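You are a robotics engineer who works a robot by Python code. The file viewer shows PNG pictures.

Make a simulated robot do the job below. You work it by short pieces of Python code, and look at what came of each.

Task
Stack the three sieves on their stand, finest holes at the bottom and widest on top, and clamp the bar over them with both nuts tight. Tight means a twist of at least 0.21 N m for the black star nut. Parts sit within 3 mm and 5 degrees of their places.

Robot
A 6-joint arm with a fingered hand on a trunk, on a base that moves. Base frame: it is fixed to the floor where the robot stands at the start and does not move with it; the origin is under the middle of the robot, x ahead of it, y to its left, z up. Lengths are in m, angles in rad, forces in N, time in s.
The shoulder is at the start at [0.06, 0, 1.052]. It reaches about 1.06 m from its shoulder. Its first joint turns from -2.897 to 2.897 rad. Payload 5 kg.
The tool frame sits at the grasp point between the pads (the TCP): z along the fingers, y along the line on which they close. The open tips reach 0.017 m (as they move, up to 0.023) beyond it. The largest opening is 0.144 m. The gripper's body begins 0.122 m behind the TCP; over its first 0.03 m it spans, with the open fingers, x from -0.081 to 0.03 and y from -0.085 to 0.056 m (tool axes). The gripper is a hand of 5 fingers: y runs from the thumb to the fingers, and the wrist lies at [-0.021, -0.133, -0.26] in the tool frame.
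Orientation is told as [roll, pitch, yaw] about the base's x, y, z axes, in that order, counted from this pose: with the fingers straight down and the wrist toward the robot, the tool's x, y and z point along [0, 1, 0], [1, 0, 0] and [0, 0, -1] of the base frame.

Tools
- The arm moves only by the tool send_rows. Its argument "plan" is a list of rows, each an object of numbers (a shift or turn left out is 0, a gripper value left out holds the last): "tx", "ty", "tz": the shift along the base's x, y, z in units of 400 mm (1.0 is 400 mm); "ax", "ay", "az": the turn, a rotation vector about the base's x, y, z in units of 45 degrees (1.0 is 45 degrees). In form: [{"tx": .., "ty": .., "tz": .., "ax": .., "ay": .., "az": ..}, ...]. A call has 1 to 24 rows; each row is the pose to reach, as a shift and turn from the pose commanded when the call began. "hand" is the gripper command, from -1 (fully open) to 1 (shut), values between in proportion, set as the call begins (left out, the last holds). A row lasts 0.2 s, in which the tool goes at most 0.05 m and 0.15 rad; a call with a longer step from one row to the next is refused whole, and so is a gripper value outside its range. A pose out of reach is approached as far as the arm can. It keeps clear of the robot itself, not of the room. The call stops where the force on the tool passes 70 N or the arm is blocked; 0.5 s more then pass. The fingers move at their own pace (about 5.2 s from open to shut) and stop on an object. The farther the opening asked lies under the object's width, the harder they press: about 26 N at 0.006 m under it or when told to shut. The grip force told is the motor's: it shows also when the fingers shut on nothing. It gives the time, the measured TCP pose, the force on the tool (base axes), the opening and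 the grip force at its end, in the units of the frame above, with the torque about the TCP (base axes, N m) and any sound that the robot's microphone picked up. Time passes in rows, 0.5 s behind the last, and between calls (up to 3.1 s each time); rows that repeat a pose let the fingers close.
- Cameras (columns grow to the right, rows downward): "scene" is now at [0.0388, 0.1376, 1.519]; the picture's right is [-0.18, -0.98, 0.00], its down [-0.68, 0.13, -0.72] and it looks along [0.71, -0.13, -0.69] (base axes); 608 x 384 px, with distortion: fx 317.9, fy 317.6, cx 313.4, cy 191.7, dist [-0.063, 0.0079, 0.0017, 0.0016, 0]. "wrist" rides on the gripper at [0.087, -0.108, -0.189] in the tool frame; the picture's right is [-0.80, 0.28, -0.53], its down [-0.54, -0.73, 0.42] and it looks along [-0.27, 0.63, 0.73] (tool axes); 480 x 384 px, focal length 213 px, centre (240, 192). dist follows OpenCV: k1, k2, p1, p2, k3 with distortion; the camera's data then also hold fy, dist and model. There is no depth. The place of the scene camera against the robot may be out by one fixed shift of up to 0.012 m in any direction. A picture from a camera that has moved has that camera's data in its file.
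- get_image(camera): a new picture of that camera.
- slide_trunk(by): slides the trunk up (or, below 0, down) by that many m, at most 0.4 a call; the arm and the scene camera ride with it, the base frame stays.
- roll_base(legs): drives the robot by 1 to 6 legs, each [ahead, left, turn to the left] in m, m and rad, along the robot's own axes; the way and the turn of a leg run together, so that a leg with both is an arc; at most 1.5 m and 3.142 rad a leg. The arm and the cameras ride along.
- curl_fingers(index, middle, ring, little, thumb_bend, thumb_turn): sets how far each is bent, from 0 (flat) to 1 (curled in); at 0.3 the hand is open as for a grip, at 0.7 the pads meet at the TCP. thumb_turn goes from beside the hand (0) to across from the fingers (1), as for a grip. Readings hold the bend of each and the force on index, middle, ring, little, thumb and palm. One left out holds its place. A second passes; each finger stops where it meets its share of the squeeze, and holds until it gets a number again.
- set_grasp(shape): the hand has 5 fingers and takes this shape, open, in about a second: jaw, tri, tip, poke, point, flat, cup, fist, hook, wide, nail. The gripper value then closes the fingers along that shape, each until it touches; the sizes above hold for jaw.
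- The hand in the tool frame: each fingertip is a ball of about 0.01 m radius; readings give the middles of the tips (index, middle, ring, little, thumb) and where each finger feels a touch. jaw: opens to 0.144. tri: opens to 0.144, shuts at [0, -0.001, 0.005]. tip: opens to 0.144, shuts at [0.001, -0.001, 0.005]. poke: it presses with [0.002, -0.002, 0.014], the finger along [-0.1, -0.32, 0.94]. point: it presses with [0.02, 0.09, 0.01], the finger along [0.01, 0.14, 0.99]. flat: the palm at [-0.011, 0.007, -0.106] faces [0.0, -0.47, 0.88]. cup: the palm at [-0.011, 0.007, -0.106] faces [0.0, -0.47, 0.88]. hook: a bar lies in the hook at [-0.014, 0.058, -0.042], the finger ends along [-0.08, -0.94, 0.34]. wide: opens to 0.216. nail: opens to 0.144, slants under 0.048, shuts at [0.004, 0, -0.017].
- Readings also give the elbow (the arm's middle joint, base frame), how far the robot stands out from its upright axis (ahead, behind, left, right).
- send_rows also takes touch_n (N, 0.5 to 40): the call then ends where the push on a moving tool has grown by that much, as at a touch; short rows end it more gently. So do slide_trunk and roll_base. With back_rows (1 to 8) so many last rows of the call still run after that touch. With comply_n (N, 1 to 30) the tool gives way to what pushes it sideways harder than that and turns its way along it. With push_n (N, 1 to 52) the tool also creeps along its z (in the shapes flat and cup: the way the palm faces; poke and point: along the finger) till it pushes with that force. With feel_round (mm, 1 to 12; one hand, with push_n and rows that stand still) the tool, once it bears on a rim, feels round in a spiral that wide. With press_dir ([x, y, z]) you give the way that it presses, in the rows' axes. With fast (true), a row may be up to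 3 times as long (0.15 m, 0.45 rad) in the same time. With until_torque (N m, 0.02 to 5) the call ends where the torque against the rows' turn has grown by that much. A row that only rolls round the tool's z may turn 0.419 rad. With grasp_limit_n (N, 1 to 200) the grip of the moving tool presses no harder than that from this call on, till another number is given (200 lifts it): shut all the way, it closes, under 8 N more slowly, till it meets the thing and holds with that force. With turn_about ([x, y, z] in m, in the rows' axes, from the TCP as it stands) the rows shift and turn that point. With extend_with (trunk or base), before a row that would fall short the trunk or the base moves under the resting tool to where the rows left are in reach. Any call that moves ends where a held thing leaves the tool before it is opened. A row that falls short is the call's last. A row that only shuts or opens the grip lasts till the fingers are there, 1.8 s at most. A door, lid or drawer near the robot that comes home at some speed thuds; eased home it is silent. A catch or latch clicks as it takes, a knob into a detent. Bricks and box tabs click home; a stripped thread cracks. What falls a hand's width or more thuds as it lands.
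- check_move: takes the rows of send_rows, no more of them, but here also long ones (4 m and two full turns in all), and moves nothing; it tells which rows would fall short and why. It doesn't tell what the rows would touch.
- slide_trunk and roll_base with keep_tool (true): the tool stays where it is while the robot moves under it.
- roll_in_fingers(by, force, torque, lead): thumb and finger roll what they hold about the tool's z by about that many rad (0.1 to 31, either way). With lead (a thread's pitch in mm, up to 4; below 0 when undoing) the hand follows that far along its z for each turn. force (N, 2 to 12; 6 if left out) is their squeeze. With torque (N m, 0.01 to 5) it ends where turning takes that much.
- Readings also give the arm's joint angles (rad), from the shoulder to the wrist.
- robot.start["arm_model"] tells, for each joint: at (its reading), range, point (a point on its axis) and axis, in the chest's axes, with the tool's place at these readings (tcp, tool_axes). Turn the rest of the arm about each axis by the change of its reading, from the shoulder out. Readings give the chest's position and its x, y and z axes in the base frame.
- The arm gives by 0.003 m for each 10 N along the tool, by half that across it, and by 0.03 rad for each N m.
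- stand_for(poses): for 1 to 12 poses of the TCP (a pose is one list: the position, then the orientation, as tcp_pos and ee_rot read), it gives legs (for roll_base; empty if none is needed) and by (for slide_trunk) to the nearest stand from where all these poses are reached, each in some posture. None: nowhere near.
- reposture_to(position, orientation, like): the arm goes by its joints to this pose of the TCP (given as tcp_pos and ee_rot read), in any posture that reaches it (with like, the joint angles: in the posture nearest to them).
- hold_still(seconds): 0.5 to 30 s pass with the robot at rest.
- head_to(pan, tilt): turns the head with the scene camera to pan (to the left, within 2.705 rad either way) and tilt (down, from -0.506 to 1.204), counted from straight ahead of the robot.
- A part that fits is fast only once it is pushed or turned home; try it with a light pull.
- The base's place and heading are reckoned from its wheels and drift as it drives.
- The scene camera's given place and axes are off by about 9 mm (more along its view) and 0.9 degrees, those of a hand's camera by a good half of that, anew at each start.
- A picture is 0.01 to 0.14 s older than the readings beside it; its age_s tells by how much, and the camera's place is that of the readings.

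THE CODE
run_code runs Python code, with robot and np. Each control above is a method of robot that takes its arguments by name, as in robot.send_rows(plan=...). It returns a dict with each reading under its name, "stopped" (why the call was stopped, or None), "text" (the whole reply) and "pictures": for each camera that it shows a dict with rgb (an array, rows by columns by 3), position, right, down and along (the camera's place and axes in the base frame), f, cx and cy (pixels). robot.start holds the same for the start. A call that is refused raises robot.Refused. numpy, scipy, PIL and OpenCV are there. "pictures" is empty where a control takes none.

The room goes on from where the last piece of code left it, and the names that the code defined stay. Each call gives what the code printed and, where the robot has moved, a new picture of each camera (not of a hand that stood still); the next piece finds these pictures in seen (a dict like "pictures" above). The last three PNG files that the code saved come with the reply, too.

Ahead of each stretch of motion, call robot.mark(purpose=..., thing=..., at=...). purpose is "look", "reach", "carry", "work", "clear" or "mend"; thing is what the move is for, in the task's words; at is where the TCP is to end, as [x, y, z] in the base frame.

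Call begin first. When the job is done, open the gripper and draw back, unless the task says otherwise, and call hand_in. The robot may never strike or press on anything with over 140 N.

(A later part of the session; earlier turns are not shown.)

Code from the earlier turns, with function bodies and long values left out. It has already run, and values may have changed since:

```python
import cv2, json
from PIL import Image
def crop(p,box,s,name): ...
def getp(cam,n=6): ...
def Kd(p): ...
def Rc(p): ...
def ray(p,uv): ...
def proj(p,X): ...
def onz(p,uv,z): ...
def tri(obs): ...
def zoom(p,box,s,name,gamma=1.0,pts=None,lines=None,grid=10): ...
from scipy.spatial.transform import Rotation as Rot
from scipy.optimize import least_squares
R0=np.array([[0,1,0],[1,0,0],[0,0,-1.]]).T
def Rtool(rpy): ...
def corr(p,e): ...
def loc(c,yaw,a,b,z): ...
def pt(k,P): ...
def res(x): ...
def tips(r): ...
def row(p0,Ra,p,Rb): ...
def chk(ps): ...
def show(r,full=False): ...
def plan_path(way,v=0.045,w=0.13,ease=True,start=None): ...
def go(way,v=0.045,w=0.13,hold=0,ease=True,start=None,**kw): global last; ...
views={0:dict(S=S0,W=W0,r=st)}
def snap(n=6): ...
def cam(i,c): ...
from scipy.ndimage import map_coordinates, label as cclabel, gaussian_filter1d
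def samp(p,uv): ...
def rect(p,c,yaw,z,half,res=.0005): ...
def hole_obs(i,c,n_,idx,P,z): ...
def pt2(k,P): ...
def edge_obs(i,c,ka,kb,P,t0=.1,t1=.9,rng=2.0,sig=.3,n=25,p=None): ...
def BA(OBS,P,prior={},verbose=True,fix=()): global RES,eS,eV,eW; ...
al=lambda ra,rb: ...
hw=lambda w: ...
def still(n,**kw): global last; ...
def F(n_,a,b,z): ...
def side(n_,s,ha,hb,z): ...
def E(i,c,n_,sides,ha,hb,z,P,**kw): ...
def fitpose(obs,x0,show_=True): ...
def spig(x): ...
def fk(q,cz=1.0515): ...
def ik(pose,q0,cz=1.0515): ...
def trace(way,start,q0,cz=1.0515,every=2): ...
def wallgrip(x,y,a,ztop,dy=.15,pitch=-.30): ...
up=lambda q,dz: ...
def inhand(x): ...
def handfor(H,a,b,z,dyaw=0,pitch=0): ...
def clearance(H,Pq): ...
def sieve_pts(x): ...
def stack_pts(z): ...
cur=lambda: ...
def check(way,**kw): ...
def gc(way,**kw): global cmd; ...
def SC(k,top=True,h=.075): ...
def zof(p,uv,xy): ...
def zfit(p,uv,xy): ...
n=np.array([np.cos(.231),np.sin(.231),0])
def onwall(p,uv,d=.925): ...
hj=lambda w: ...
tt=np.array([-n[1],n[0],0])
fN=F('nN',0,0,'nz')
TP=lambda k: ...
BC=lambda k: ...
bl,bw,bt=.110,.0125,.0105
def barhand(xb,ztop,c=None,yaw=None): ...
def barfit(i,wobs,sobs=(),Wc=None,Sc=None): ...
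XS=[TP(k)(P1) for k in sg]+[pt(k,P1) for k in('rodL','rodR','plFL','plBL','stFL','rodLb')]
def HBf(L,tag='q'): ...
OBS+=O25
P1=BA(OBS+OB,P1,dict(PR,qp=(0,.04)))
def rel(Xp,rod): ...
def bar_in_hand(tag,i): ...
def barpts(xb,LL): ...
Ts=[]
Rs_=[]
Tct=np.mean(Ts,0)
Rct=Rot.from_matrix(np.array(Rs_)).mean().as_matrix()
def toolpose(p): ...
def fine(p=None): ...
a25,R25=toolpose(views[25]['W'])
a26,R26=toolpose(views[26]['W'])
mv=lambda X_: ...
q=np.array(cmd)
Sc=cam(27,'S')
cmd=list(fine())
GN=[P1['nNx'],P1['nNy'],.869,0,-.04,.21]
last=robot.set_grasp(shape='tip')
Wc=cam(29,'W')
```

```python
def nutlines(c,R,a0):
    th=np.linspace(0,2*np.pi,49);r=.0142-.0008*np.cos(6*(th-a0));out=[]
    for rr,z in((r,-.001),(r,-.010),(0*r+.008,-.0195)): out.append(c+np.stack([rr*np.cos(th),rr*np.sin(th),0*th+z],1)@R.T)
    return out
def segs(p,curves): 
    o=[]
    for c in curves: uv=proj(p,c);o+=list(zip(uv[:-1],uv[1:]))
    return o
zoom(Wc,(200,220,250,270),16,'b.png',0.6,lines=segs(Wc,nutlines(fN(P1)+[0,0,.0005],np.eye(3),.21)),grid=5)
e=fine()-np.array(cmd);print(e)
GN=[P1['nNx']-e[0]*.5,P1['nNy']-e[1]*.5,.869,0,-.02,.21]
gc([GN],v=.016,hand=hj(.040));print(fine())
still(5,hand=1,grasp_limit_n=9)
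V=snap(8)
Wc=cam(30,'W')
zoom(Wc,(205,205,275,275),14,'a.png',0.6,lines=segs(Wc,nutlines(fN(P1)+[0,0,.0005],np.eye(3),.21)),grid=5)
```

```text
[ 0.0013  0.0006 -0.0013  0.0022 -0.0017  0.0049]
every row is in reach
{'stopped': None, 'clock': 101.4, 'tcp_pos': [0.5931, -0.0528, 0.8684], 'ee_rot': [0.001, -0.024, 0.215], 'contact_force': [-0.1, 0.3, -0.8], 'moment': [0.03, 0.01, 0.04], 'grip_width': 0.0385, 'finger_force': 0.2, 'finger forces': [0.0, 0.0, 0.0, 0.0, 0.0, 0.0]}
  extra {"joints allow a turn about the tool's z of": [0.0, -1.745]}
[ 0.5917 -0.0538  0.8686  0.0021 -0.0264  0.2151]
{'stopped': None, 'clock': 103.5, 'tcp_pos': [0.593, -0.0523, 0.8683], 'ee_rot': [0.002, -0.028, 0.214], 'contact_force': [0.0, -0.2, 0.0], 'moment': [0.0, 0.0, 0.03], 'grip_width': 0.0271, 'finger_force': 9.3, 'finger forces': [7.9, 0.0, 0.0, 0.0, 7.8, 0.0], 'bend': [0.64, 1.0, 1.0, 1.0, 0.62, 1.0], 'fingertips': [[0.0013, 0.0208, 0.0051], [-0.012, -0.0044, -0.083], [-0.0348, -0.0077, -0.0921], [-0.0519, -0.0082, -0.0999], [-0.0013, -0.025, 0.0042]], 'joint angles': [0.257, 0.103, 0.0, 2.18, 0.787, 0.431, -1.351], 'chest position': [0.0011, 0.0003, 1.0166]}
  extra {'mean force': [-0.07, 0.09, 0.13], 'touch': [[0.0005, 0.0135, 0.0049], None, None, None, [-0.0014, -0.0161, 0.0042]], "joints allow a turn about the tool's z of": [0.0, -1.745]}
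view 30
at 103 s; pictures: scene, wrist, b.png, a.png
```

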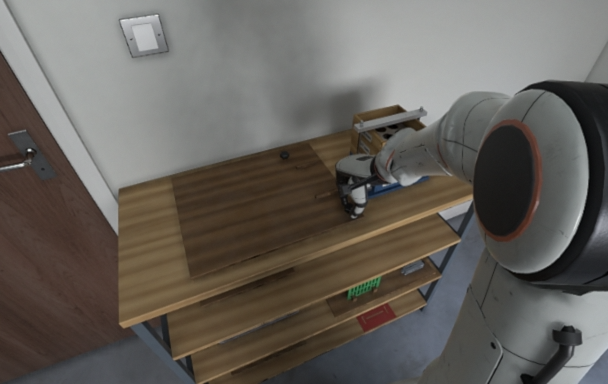

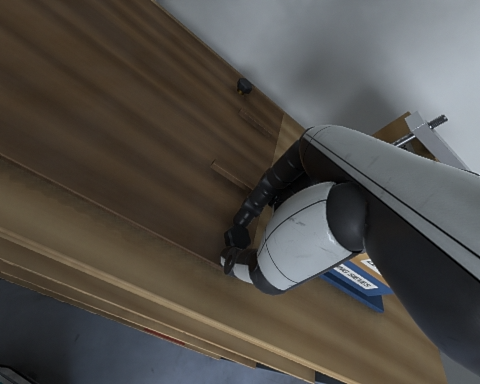

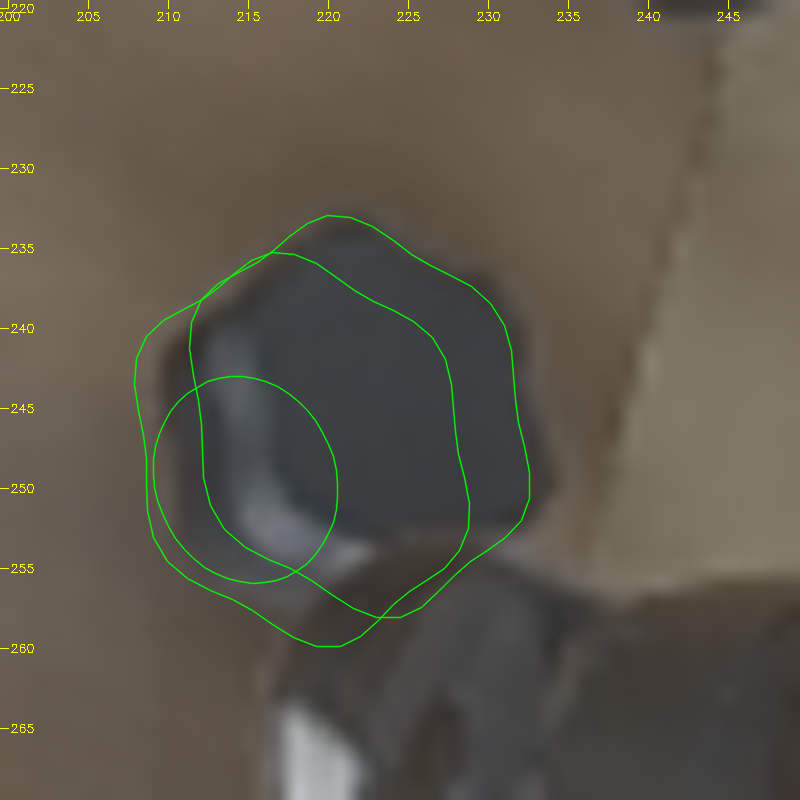

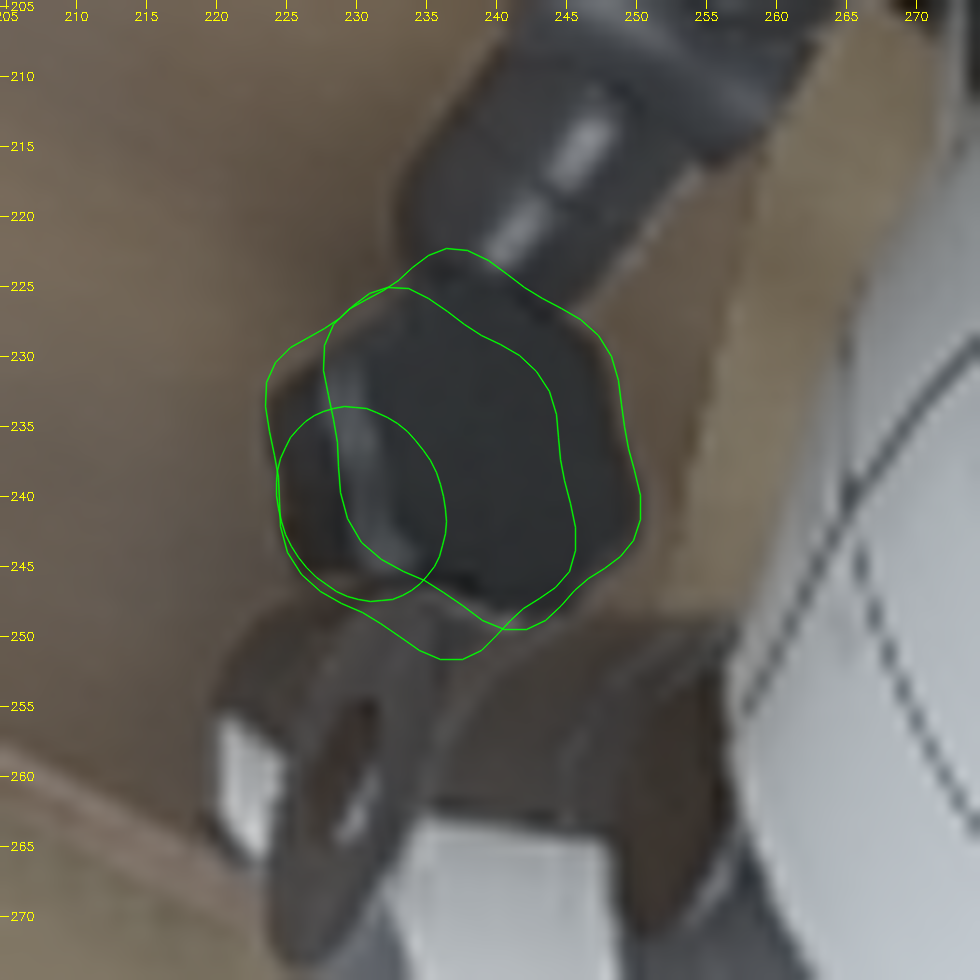

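```python
zoom(Wc,(400,100,460,150),18,'c.png',0.9,grid=5)
rL=pt('rodL',P1);rR=pt('rodR',P1)
def nuthand(rod,off,dz,yaw,roll=0,pitch=0):
    return [*(rod+[0,0,dz]-Rtool([roll,pitch,yaw])@np.array(off)),roll,pitch,yaw]
off=[-.0005,-.0015,.019]
HN=nuthand(rL,off,.007,.25,0,-.015)
robot.mark(purpose='carry',thing='first black star nut',at=list(np.array(HN[:3])-[0,0,.009]))
gc([[GN[0]-.003,GN[1]+.004,.99,0,-.02,.21],[GN[0]+.005,GN[1],1.10,0,-.02,.22],up(HN,.03),HN],v=.035)
print(fine()-np.array(cmd))
V=snap(8)
Wc=cam(31,'W');Sc=cam(31,'S')
a_,R_=toolpose(V['W']); cN=a_+R_@[-.0005,-.0013,-.0005]
zoom(Wc,(200,205,275,285),13,'a.png',0.6,lines=segs(Wc,nutlines(cN,np.eye(3),.25)),pts=proj(Wc,[rL]),grid=5)
zoom(Sc,(335,95,395,145),18,'b.png',0.6,lines=segs(Sc,nutlines(cN,np.eye(3),.25)),pts=proj(Sc,[rL]),grid=5)
```

```text
every row is in reach
{'stopped': None, 'clock': 106.3, 'tcp_pos': [0.7177, -0.1049, 1.0713], 'ee_rot': [0.005, -0.016, 0.247], 'contact_force': [-0.7, 0.8, -0.7], 'moment': [0.0, -0.02, 0.0], 'grip_width': 0.0256, 'finger_force': 8.9, 'finger forces': [8.0, 0.1, 0.1, 0.0, 7.8, 0.0]}
  extra {'touch': [[0.0, 0.0142, 0.0053], None, None, None, [-0.0007, -0.0167, 0.0036]], "joints allow a turn about the tool's z of": [2.269, -1.047]}
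[ 0.0012 -0.0004  0.      0.0028 -0.0009  0.0006]
view 31
at 106 s; pictures: scene, wrist, c.png, a.png, b.png
```

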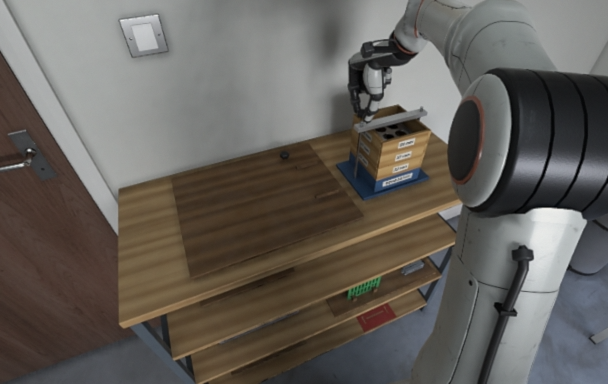

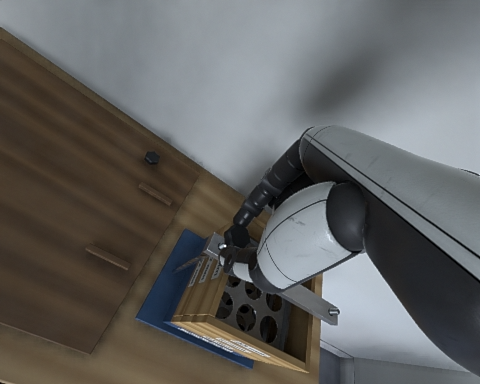

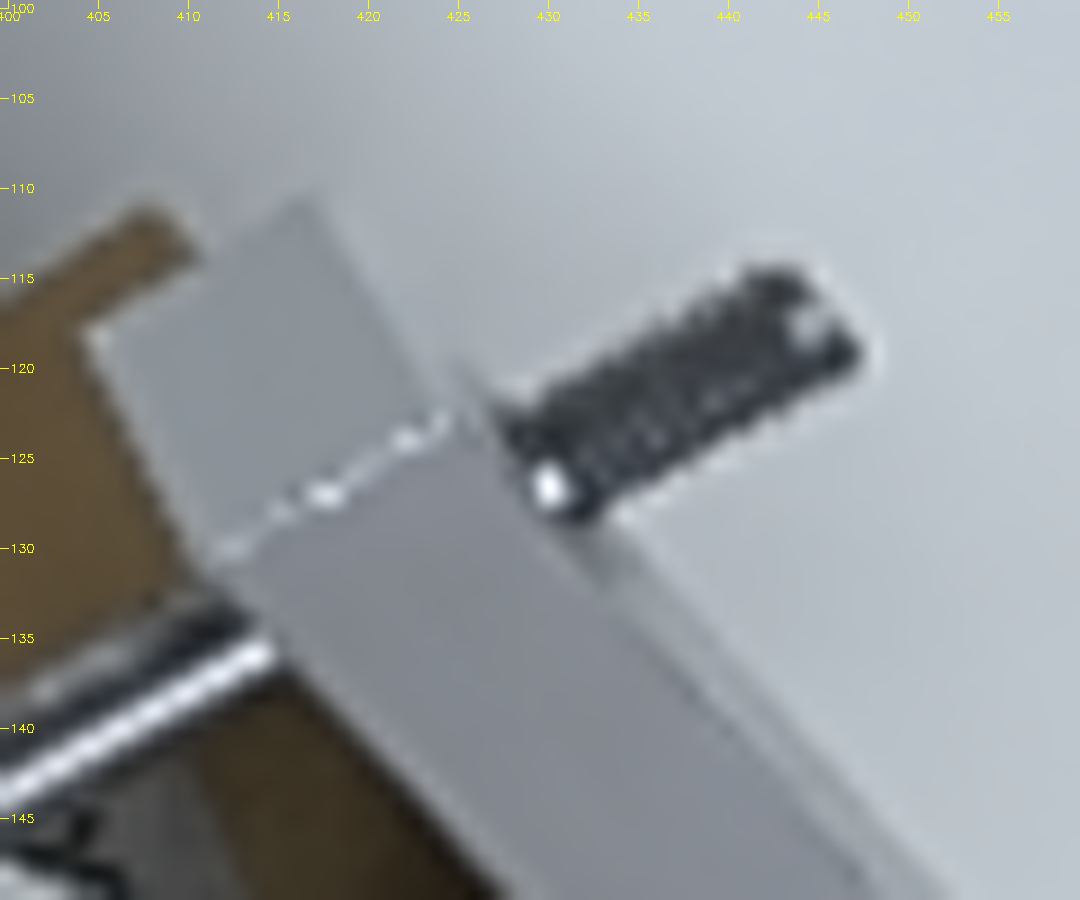

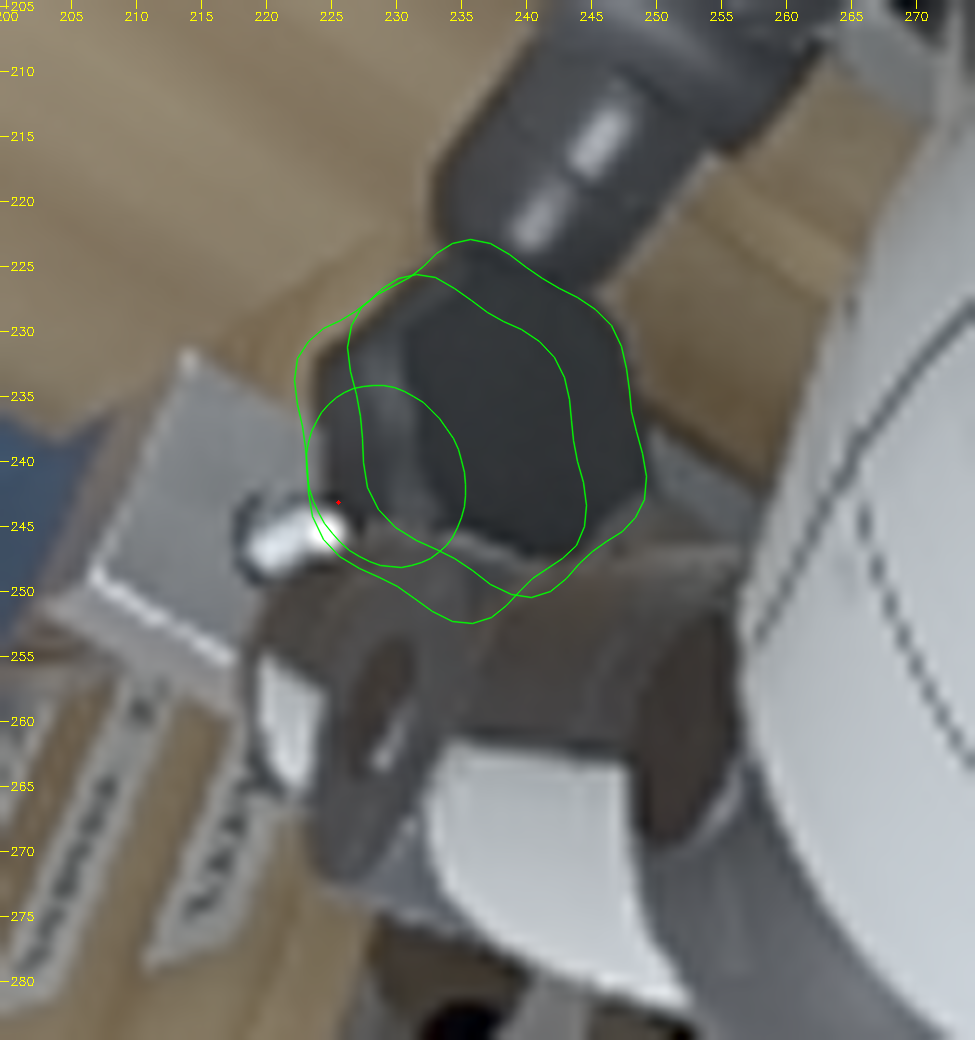

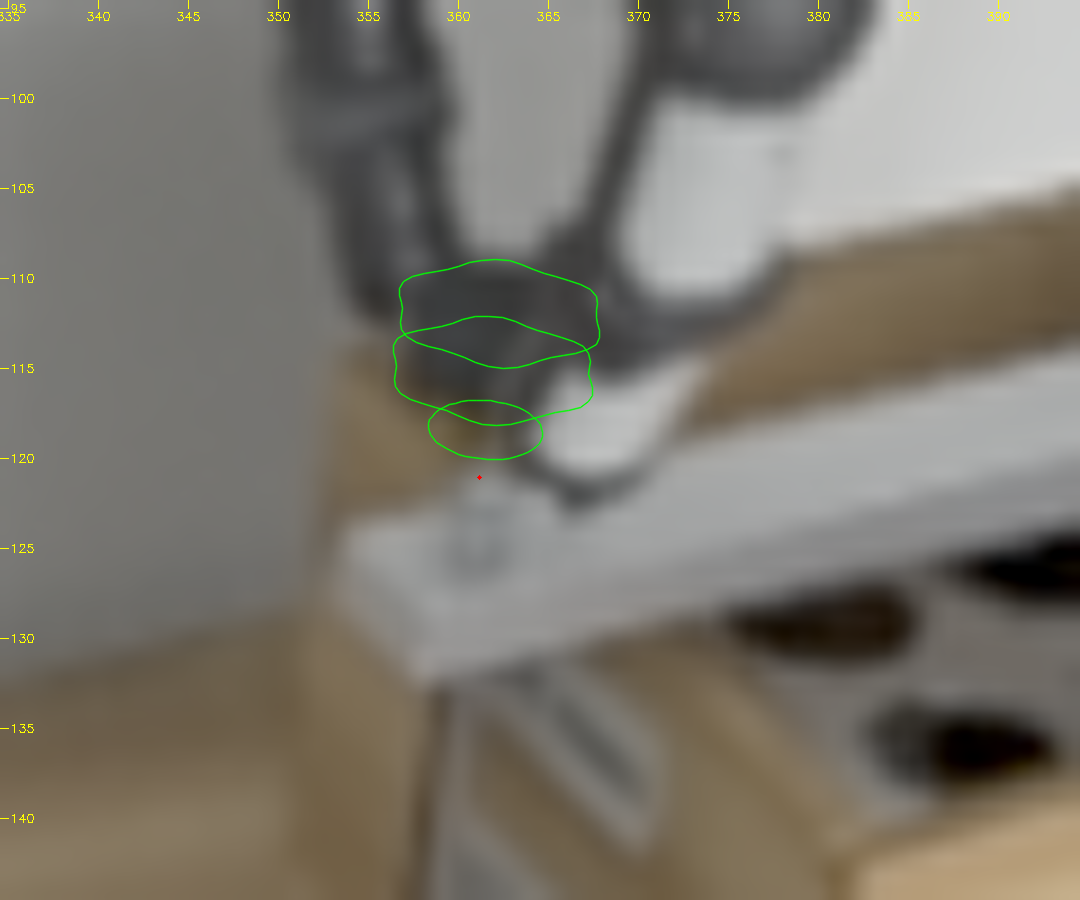

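```python
def nutsil(p,c,R,a0,angs,ctr):
    th=np.linspace(0,2*np.pi,181);r=.0142-.0008*np.cos(6*(th-a0));rad=np.zeros(len(angs))
    for dr,z in((-.002,0),(-.0006,-.0007),(0,-.002),(0,-.005),(0,-.009),(-.001,-.0105)):
        uv=proj(p,c+np.stack([(r+dr)*np.cos(th),(r+dr)*np.sin(th),0*th+z],1)@R.T)-ctr
        rad=np.maximum(rad,np.interp(angs,np.arctan2(uv[:,1],uv[:,0]),np.hypot(*uv.T),period=2*np.pi))
    return rad
def nutfit(p,c,a0,arcs,name=None):
    ctr=proj(p,c-[0,0,.005])[0];angs=np.radians(np.concatenate([np.arange(a,b,4.) for a,b in arcs]))
    r0=nutsil(p,c,np.eye(3),a0,angs,ctr);o=np.arange(-4,4,.1);D=np.stack([np.cos(angs),np.sin(angs)],1)
    I=samp(p,ctr+D[:,None]*(r0[:,None]+o)[...,None]); f=1.5*I[...,0]-.8*I[...,2]
    rm=r0+o[(gaussian_filter1d(f,5,axis=1,order=1,mode='nearest')*(np.abs(o)<2.5)).argmax(1)]
    s=least_squares(lambda x:(nutsil(p,c+[x[0],x[1],0],np.eye(3),a0+x[2],angs,ctr)+x[3]-rm)/.2,[0,0,0,0],loss='soft_l1',x_scale=[.001,.001,.1,1],diff_step=None)
    c2=c+[s.x[0],s.x[1],0];print('nut',c2,'yaw',a0+s.x[2],'dr',s.x[3],np.std(s.fun))
    if name: zoom(p,(int(ctr[0])-25,int(ctr[1])-25,int(ctr[0])+25,int(ctr[1])+25),14,name,.55,pts=ctr+D*rm[:,None],lines=segs(p,nutlines(c2,np.eye(3),a0+s.x[2])[:1]),grid=5)
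    return c2,a0+s.x[2]
OBS+=[(31,'W',F('st',0,'rod','rodz-.002'),(224.8,244.3),.5)]
c29=nutfit(cam(29,'W'),fN(P1)+[0,0,.0005],.21,[(115,380)])
c30=nutfit(cam(30,'W'),fN(P1)+[0,0,.0005],.21,[(145,245),(310,395)],'a.png'); a3,R3=toolpose(views[30]['W']);print('in tool',R3.T@(c30[0]-a3))
c31=nutfit(Wc,cN,.25,[(170,245),(310,350),(375,395)],'b.png');print('in tool',R_.T@(c31[0]-a_))
print('rod seen',onz(Wc,(224.8,244.3),P1['rodz']-.002),'model',rL)
zoom(Wc,(120,215,350,384),5,'c.png',0.7,pts=proj(Wc,XS))
```

```text
nut [ 0.5933 -0.0562  0.869 ] yaw 0.26871255498353686 dr 0.0969531728584534 1.433415837870317
nut [ 0.5907 -0.0558  0.869 ] yaw 0.3050689455879625 dr 0.221599642565111 1.700307682396605
in tool [-0.0023 -0.0014 -0.0006]
nut [ 0.718  -0.1082  1.0721] yaw 0.3665598405283172 dr -0.026295258732210527 1.9754258270017593
in tool [-0.0016 -0.0008 -0.0005]
rod seen [ 0.7156 -0.1075  1.0436] model [ 0.7161 -0.1068  1.0456]
at 106 s; pictures: a.png, b.png, c.png
```

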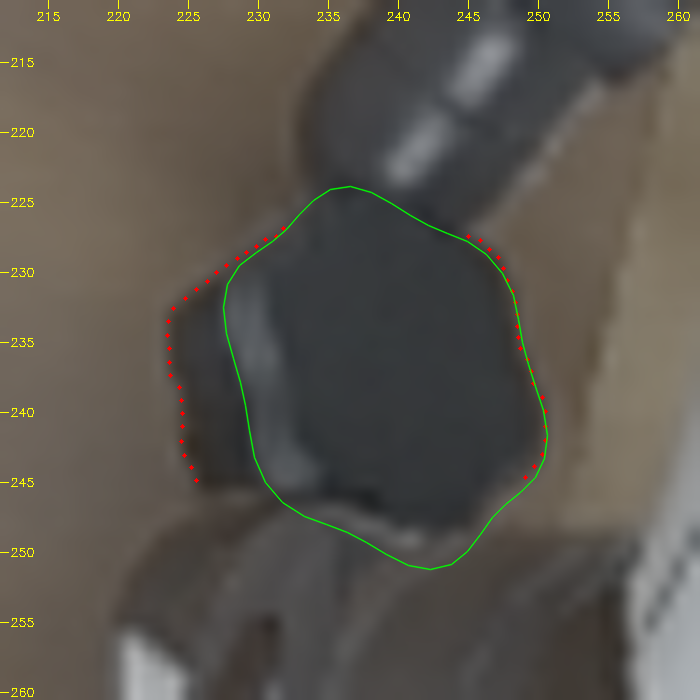

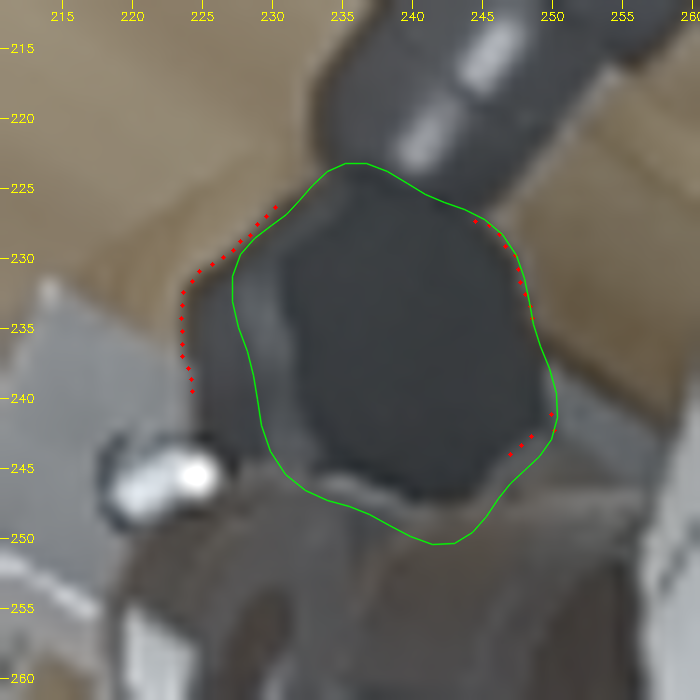

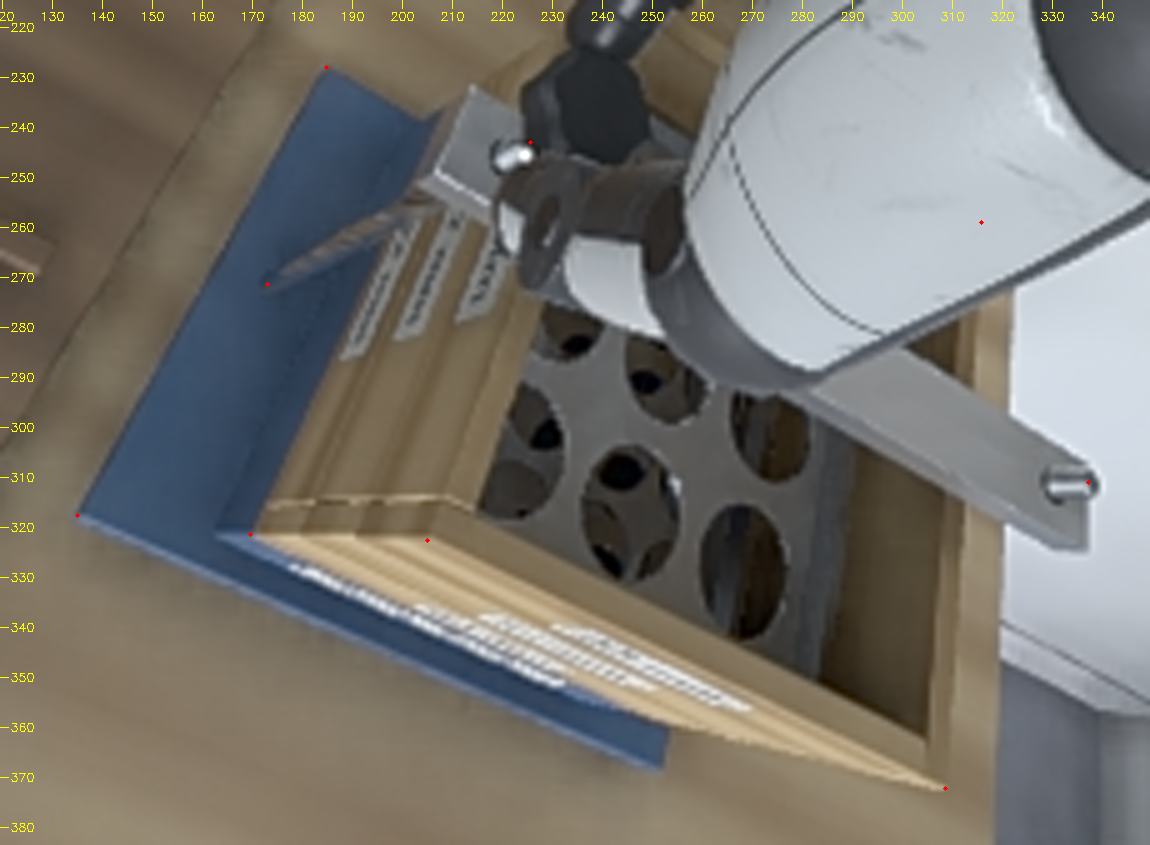

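```python
q=np.array(cmd)+[-.0016,.0005,0,0,.005,0]
gc([up(q,-.003),up(q,-.006),up(q,-.018)],v=.0025,touch_n=2.5)
print(fine())
V=snap(8)
Wc=cam(32,'W');Sc=cam(32,'S')
zoom(Wc,(200,205,275,285),13,'a.png',0.6,lines=segs(Wc,nutlines(np.r_[rL[:2],fine()[2]+.001],np.eye(3),.36)),grid=5)
zoom(Sc,(335,95,395,145),18,'b.png',0.6,pts=proj(Sc,[rL]),grid=5)
```

```text
every row is in reach
{'stopped': "stopped in row 8: the force on the tool changed by as much as was asked; the commanded pose now lies on the row's line, as far along as the tool got", 'clock': 108.4, 'tcp_pos': [0.7166, -0.1055, 1.0564], 'ee_rot': [0.004, -0.016, 0.247], 'contact_force': [-0.5, -0.5, 0.6], 'moment': [0.0, 0.06, 0.02], 'grip_width': 0.0256, 'finger_force': 9.3, 'finger forces': [7.2, 0.0, 0.0, 0.0, 8.3, 0.0]}
  extra {'touch': [[0.0002, 0.0134, 0.0049], None, None, None, [-0.0011, -0.0162, 0.0037]], "joints allow a turn about the tool's z of": [2.269, -1.222], 'stopped in row 8': "the force on the tool changed by as much as was asked; the commanded pose now lies on the row's line, as far along as the tool got"}
[ 0.716  -0.1053  1.0586 -0.0007 -0.0179  0.2489]
view 32
at 108 s; pictures: scene, wrist, a.png, b.png
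```

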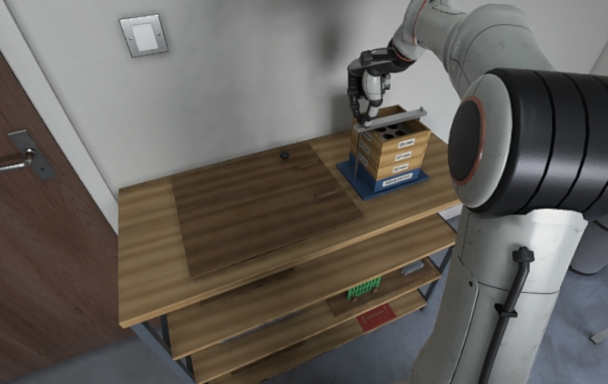

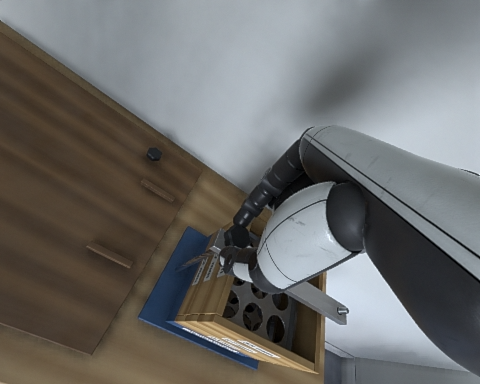

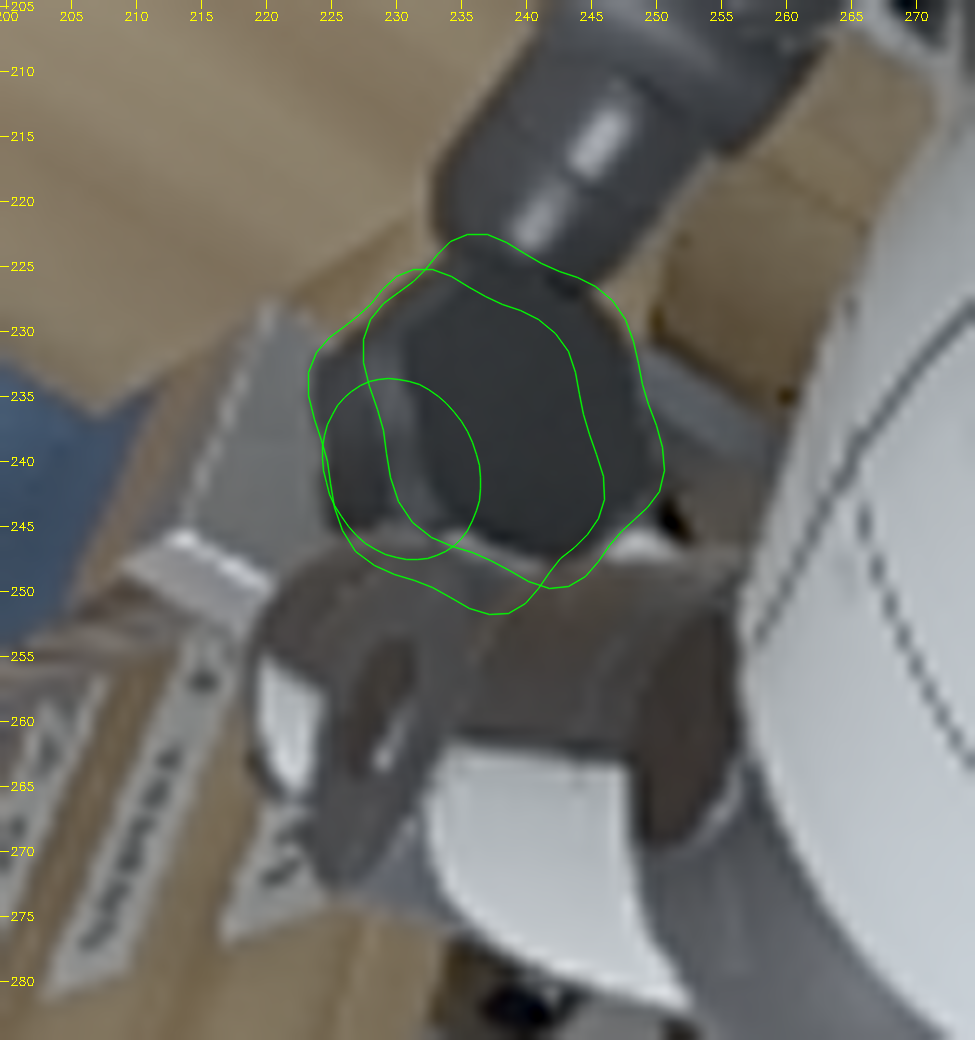

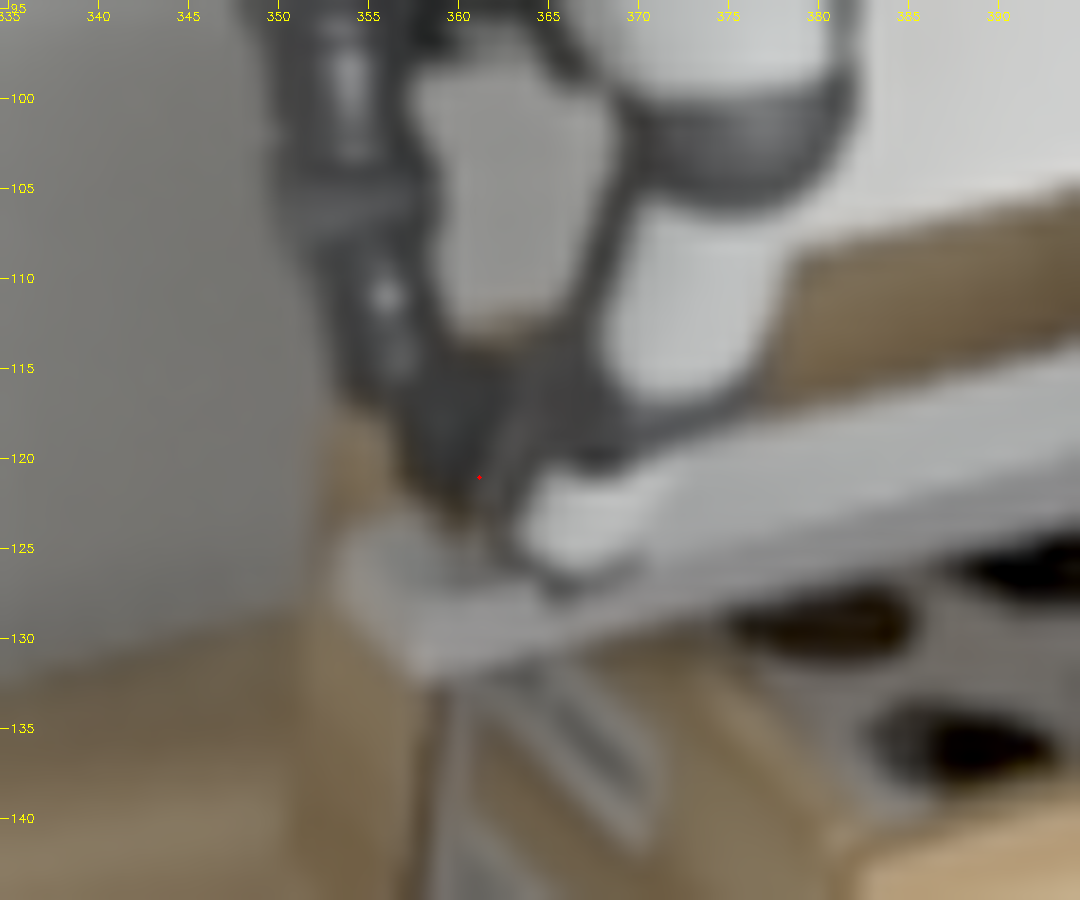

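```python
robot.mark(purpose='work',thing='first black star nut',at=[rL[0],rL[1],1.052])
last=robot.roll_in_fingers(by=6.28,force=6,torque=.30,lead=1.0); print(last['text']); print(fine())
def nutlook(rod):
    global V,Wc,Sc
    V=snap(8); i=max(views); Wc=cam(i,'W');Sc=cam(i,'S')
    zoom(Wc,(200,200,280,280),11,'a.png',0.6,pts=proj(Wc,[np.r_[rod[:2],z] for z in(1.0525,1.0595)]),grid=5)
    u,v=proj(Sc,rod)[0].astype(int); zoom(Sc,(u-30,v-25,u+30,v+25),14,'b.png',0.6,pts=proj(Sc,[rod]),grid=5)
nutlook(rL)
```

```text
clock: 128.9
tcp_pos: [0.7158, -0.1031, 1.0562]
ee_rot: [0.004, -0.017, 0.247]
contact_force: [-0.4, 0.2, -0.3]
moment: [-0.02, -0.01, -0.02]
grip_width: 0.0313
finger_force: 0.0
shape: tip
bend: [0.62, 0.96, 0.97, 0.99, 0.64, 1.0]
finger forces: [0.1, 0.0, 0.0, 0.0, 0.2, 0.0]
fingertips: [[0.0078, 0.0252, 0.0058], [-0.0123, -0.0058, -0.0725], [-0.0356, -0.0079, -0.0841], [-0.0513, -0.009, -0.093], [-0.0079, -0.0269, 0.0054]]
joint angles: [0.293, 0.293, 0.0, 1.443, 0.162, 1.009, -1.002]
elbow: [0.1946, -0.0427, 1.3452]
trunk travel left (down, up): [-0.426, 0.164]
robot x, y, heading: [0.0013, 0.0009, 0.001]
stands out: [0.78, 0.319, 0.319, 0.319]
chest position: [0.0015, 0.0002, 1.0166]
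chest axes: [[1.0, 0.0001, -0.0012], [-0.0001, 1.0, 0.0], [0.0012, 0.0, 1.0]]
head pan, tilt: [-0.183, 0.766]
fingers rolled: 6.301
strokes: 10
[ 0.7165 -0.1048  1.0574  0.0023 -0.0171  0.25  ]
view 33
at 129 s; pictures: scene, wrist, a.png, b.png
```

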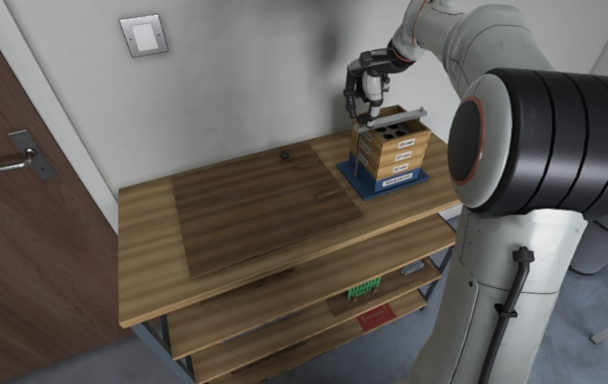

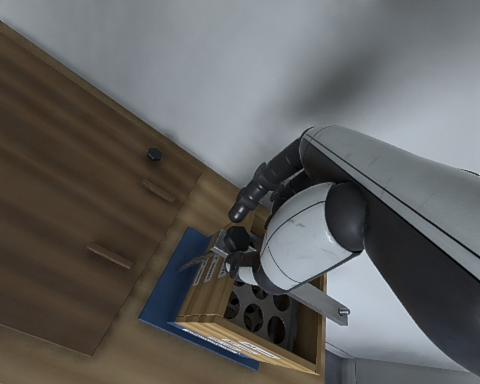

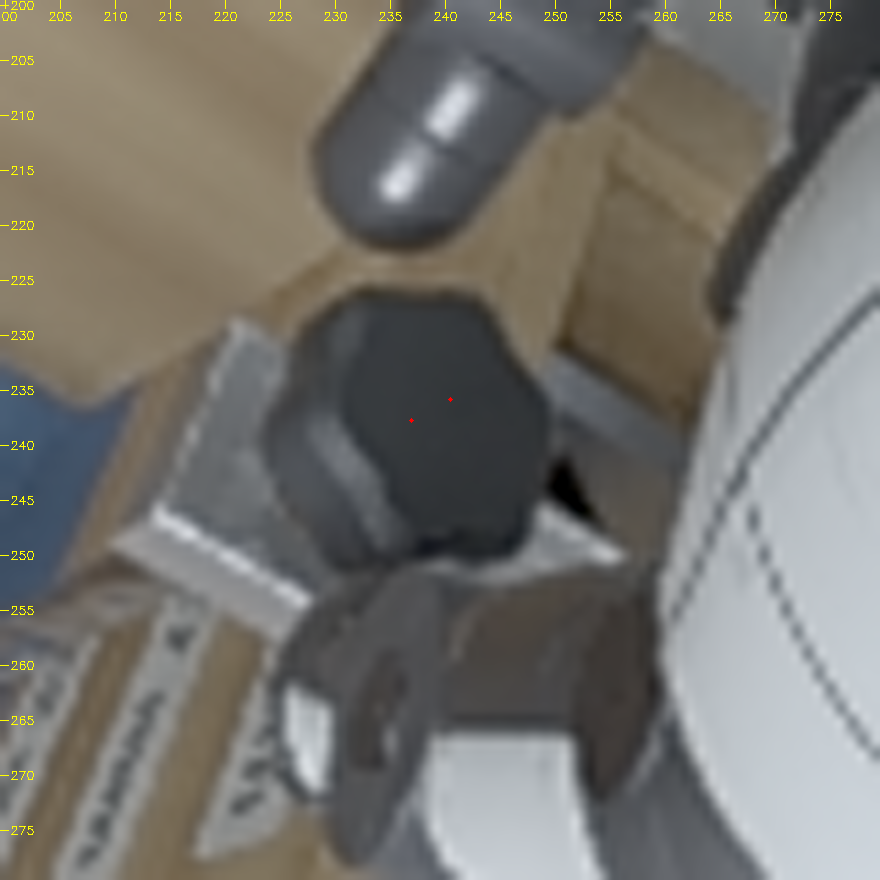

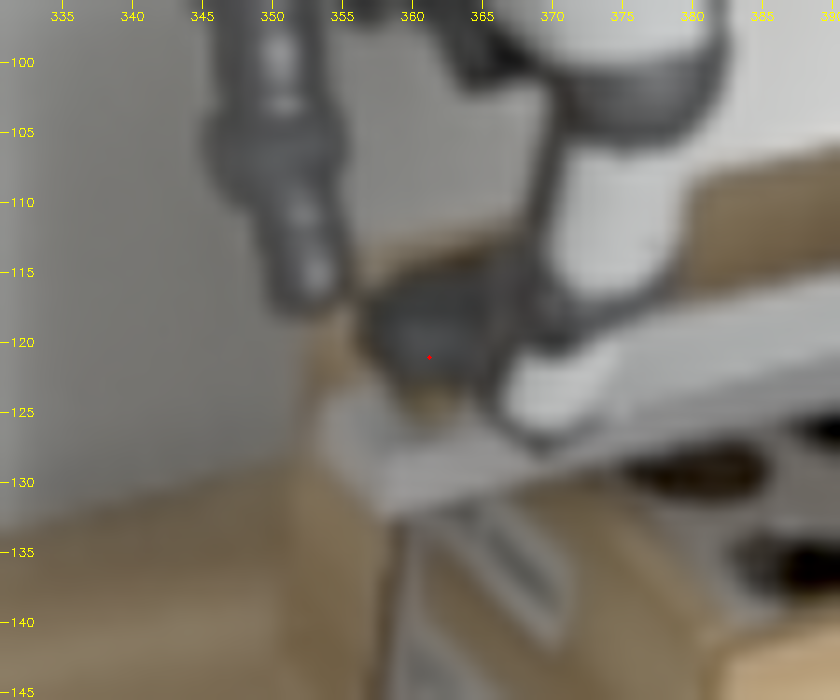

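```python
def nutz(i,rod,z0,a0,arcs,name=None):
    p=cam(i,'W');c,a=nutfit(p,np.r_[rod[:2],z0],a0,arcs,name); uv=proj(p,c)[0]; z=zfit(p,uv,rod); print('   z',round(z,4),'resid px',proj(p,np.r_[rod[:2],z])[0]-uv); return z
nutz(32,rL,1.059,.36,[(165,245),(310,350),(375,395)],'a.png')
nutz(33,rL,1.058,.85,[(130,410)],'b.png')
A=[views[i]['S']['f32'][108:135,348:376] for i in(28,32,33)]
Image.fromarray(cv2.resize((255*(np.hstack(A)/255)**.6).astype(np.uint8),None,fx=14,fy=14,interpolation=cv2.INTER_CUBIC)).save('c.png')
for i in(32,33): print(np.round(views[i]['S']['f32'][111:128,360:362,0].mean(1)))
```

```text
nut [ 0.7154 -0.1079  1.059 ] yaw 0.3725374413183766 dr 0.3433593657471101 2.6069063758486988
   z 1.0586 resid px [-0.5499 -1.024 ]
nut [ 0.7148 -0.1077  1.058 ] yaw 0.7787203706775465 dr 0.17209314406623336 2.644314610920893
   z 1.0568 resid px [-0.5822 -1.084 ]
[100.  84.  58.  30.  22.  22.  21.  20.  18.  18.  20.  24.  30.  45.  58.  60.  65.]
[94. 89. 74. 53. 30. 24. 24. 24. 31. 34. 31. 30. 33. 45. 53. 61. 70.]
at 129 s; pictures: a.png, b.png, c.png
```

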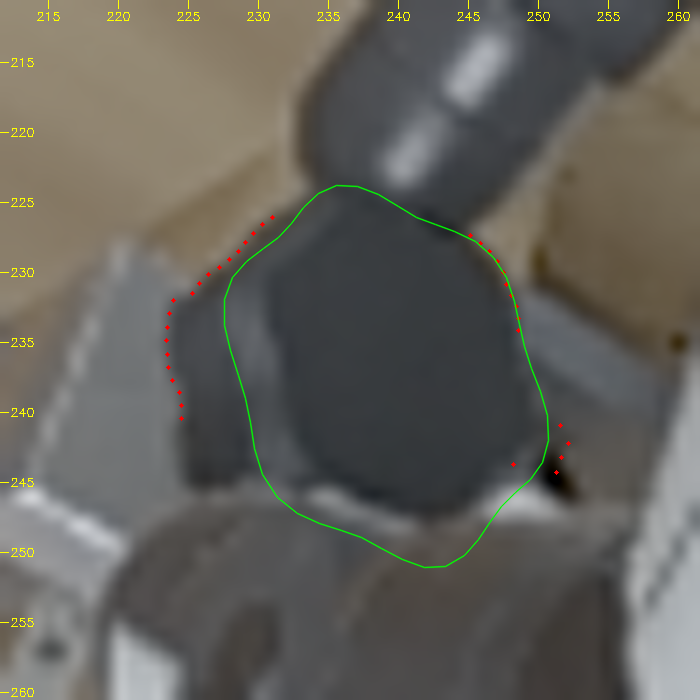

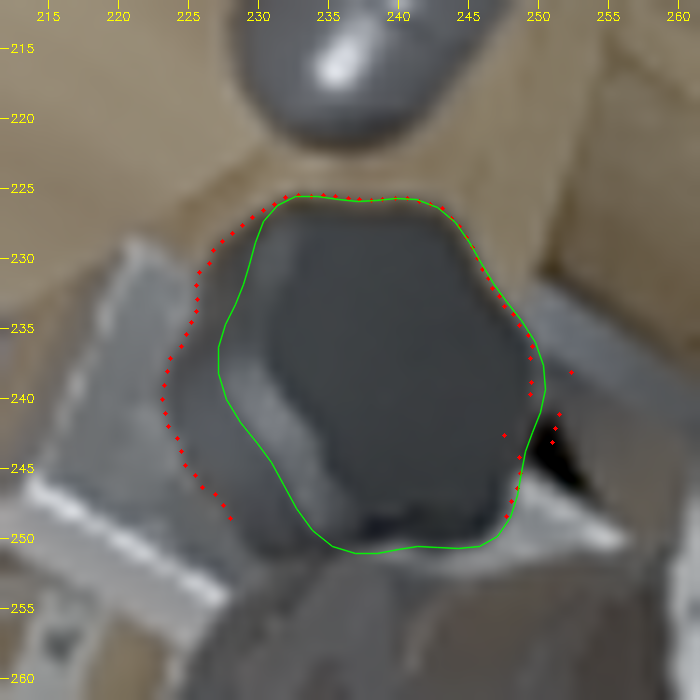

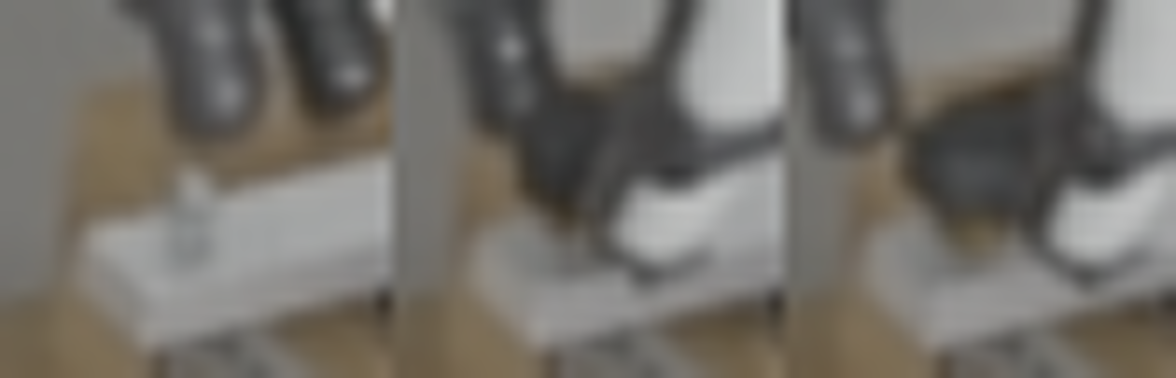

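```python
last=robot.roll_in_fingers(by=18.8,force=6,torque=.30,lead=1.7); print(last['text']); print(fine())
nutlook(rL)
```

```text
clock: 208.0
tcp_pos: [0.7244, -0.1038, 1.0502]
ee_rot: [0.045, -0.013, -1.072]
contact_force: [-0.4, 0.0, 0.2]
mean force: [1.63, -0.25, 0.0]
moment: [0.02, 0.02, -0.02]
grip_width: 0.0373
finger_force: 0.0
shape: tip
bend: [0.59, 0.94, 0.96, 0.97, 0.6, 1.0]
finger forces: [0.1, 0.0, 0.0, 0.0, 0.1, 0.0]
fingertips: [[0.0005, 0.0276, 0.0066], [-0.0121, -0.0055, -0.0697], [-0.0352, -0.0107, -0.079], [-0.0522, -0.0104, -0.0894], [0.0017, -0.029, 0.0038]]
joint angles: [0.002, 0.347, 0.0, 1.384, -0.984, 1.304, 0.92]
elbow: [0.2187, -0.003, 1.3359]
trunk travel left (down, up): [-0.426, 0.164]
robot x, y, heading: [0.0013, 0.0009, 0.001]
stands out: [0.773, 0.319, 0.319, 0.319]
chest position: [0.0015, 0.0004, 1.0166]
chest axes: [[1.0, 0.0, -0.0013], [0.0, 1.0, -0.0003], [0.0013, 0.0003, 1.0]]
head pan, tilt: [-0.183, 0.766]
fingers rolled: 18.797
strokes: 27
[ 0.725  -0.1032  1.0498  0.0468 -0.0103 -1.0728]
view 34
at 209 s; pictures: scene, wrist, a.png, b.png
```

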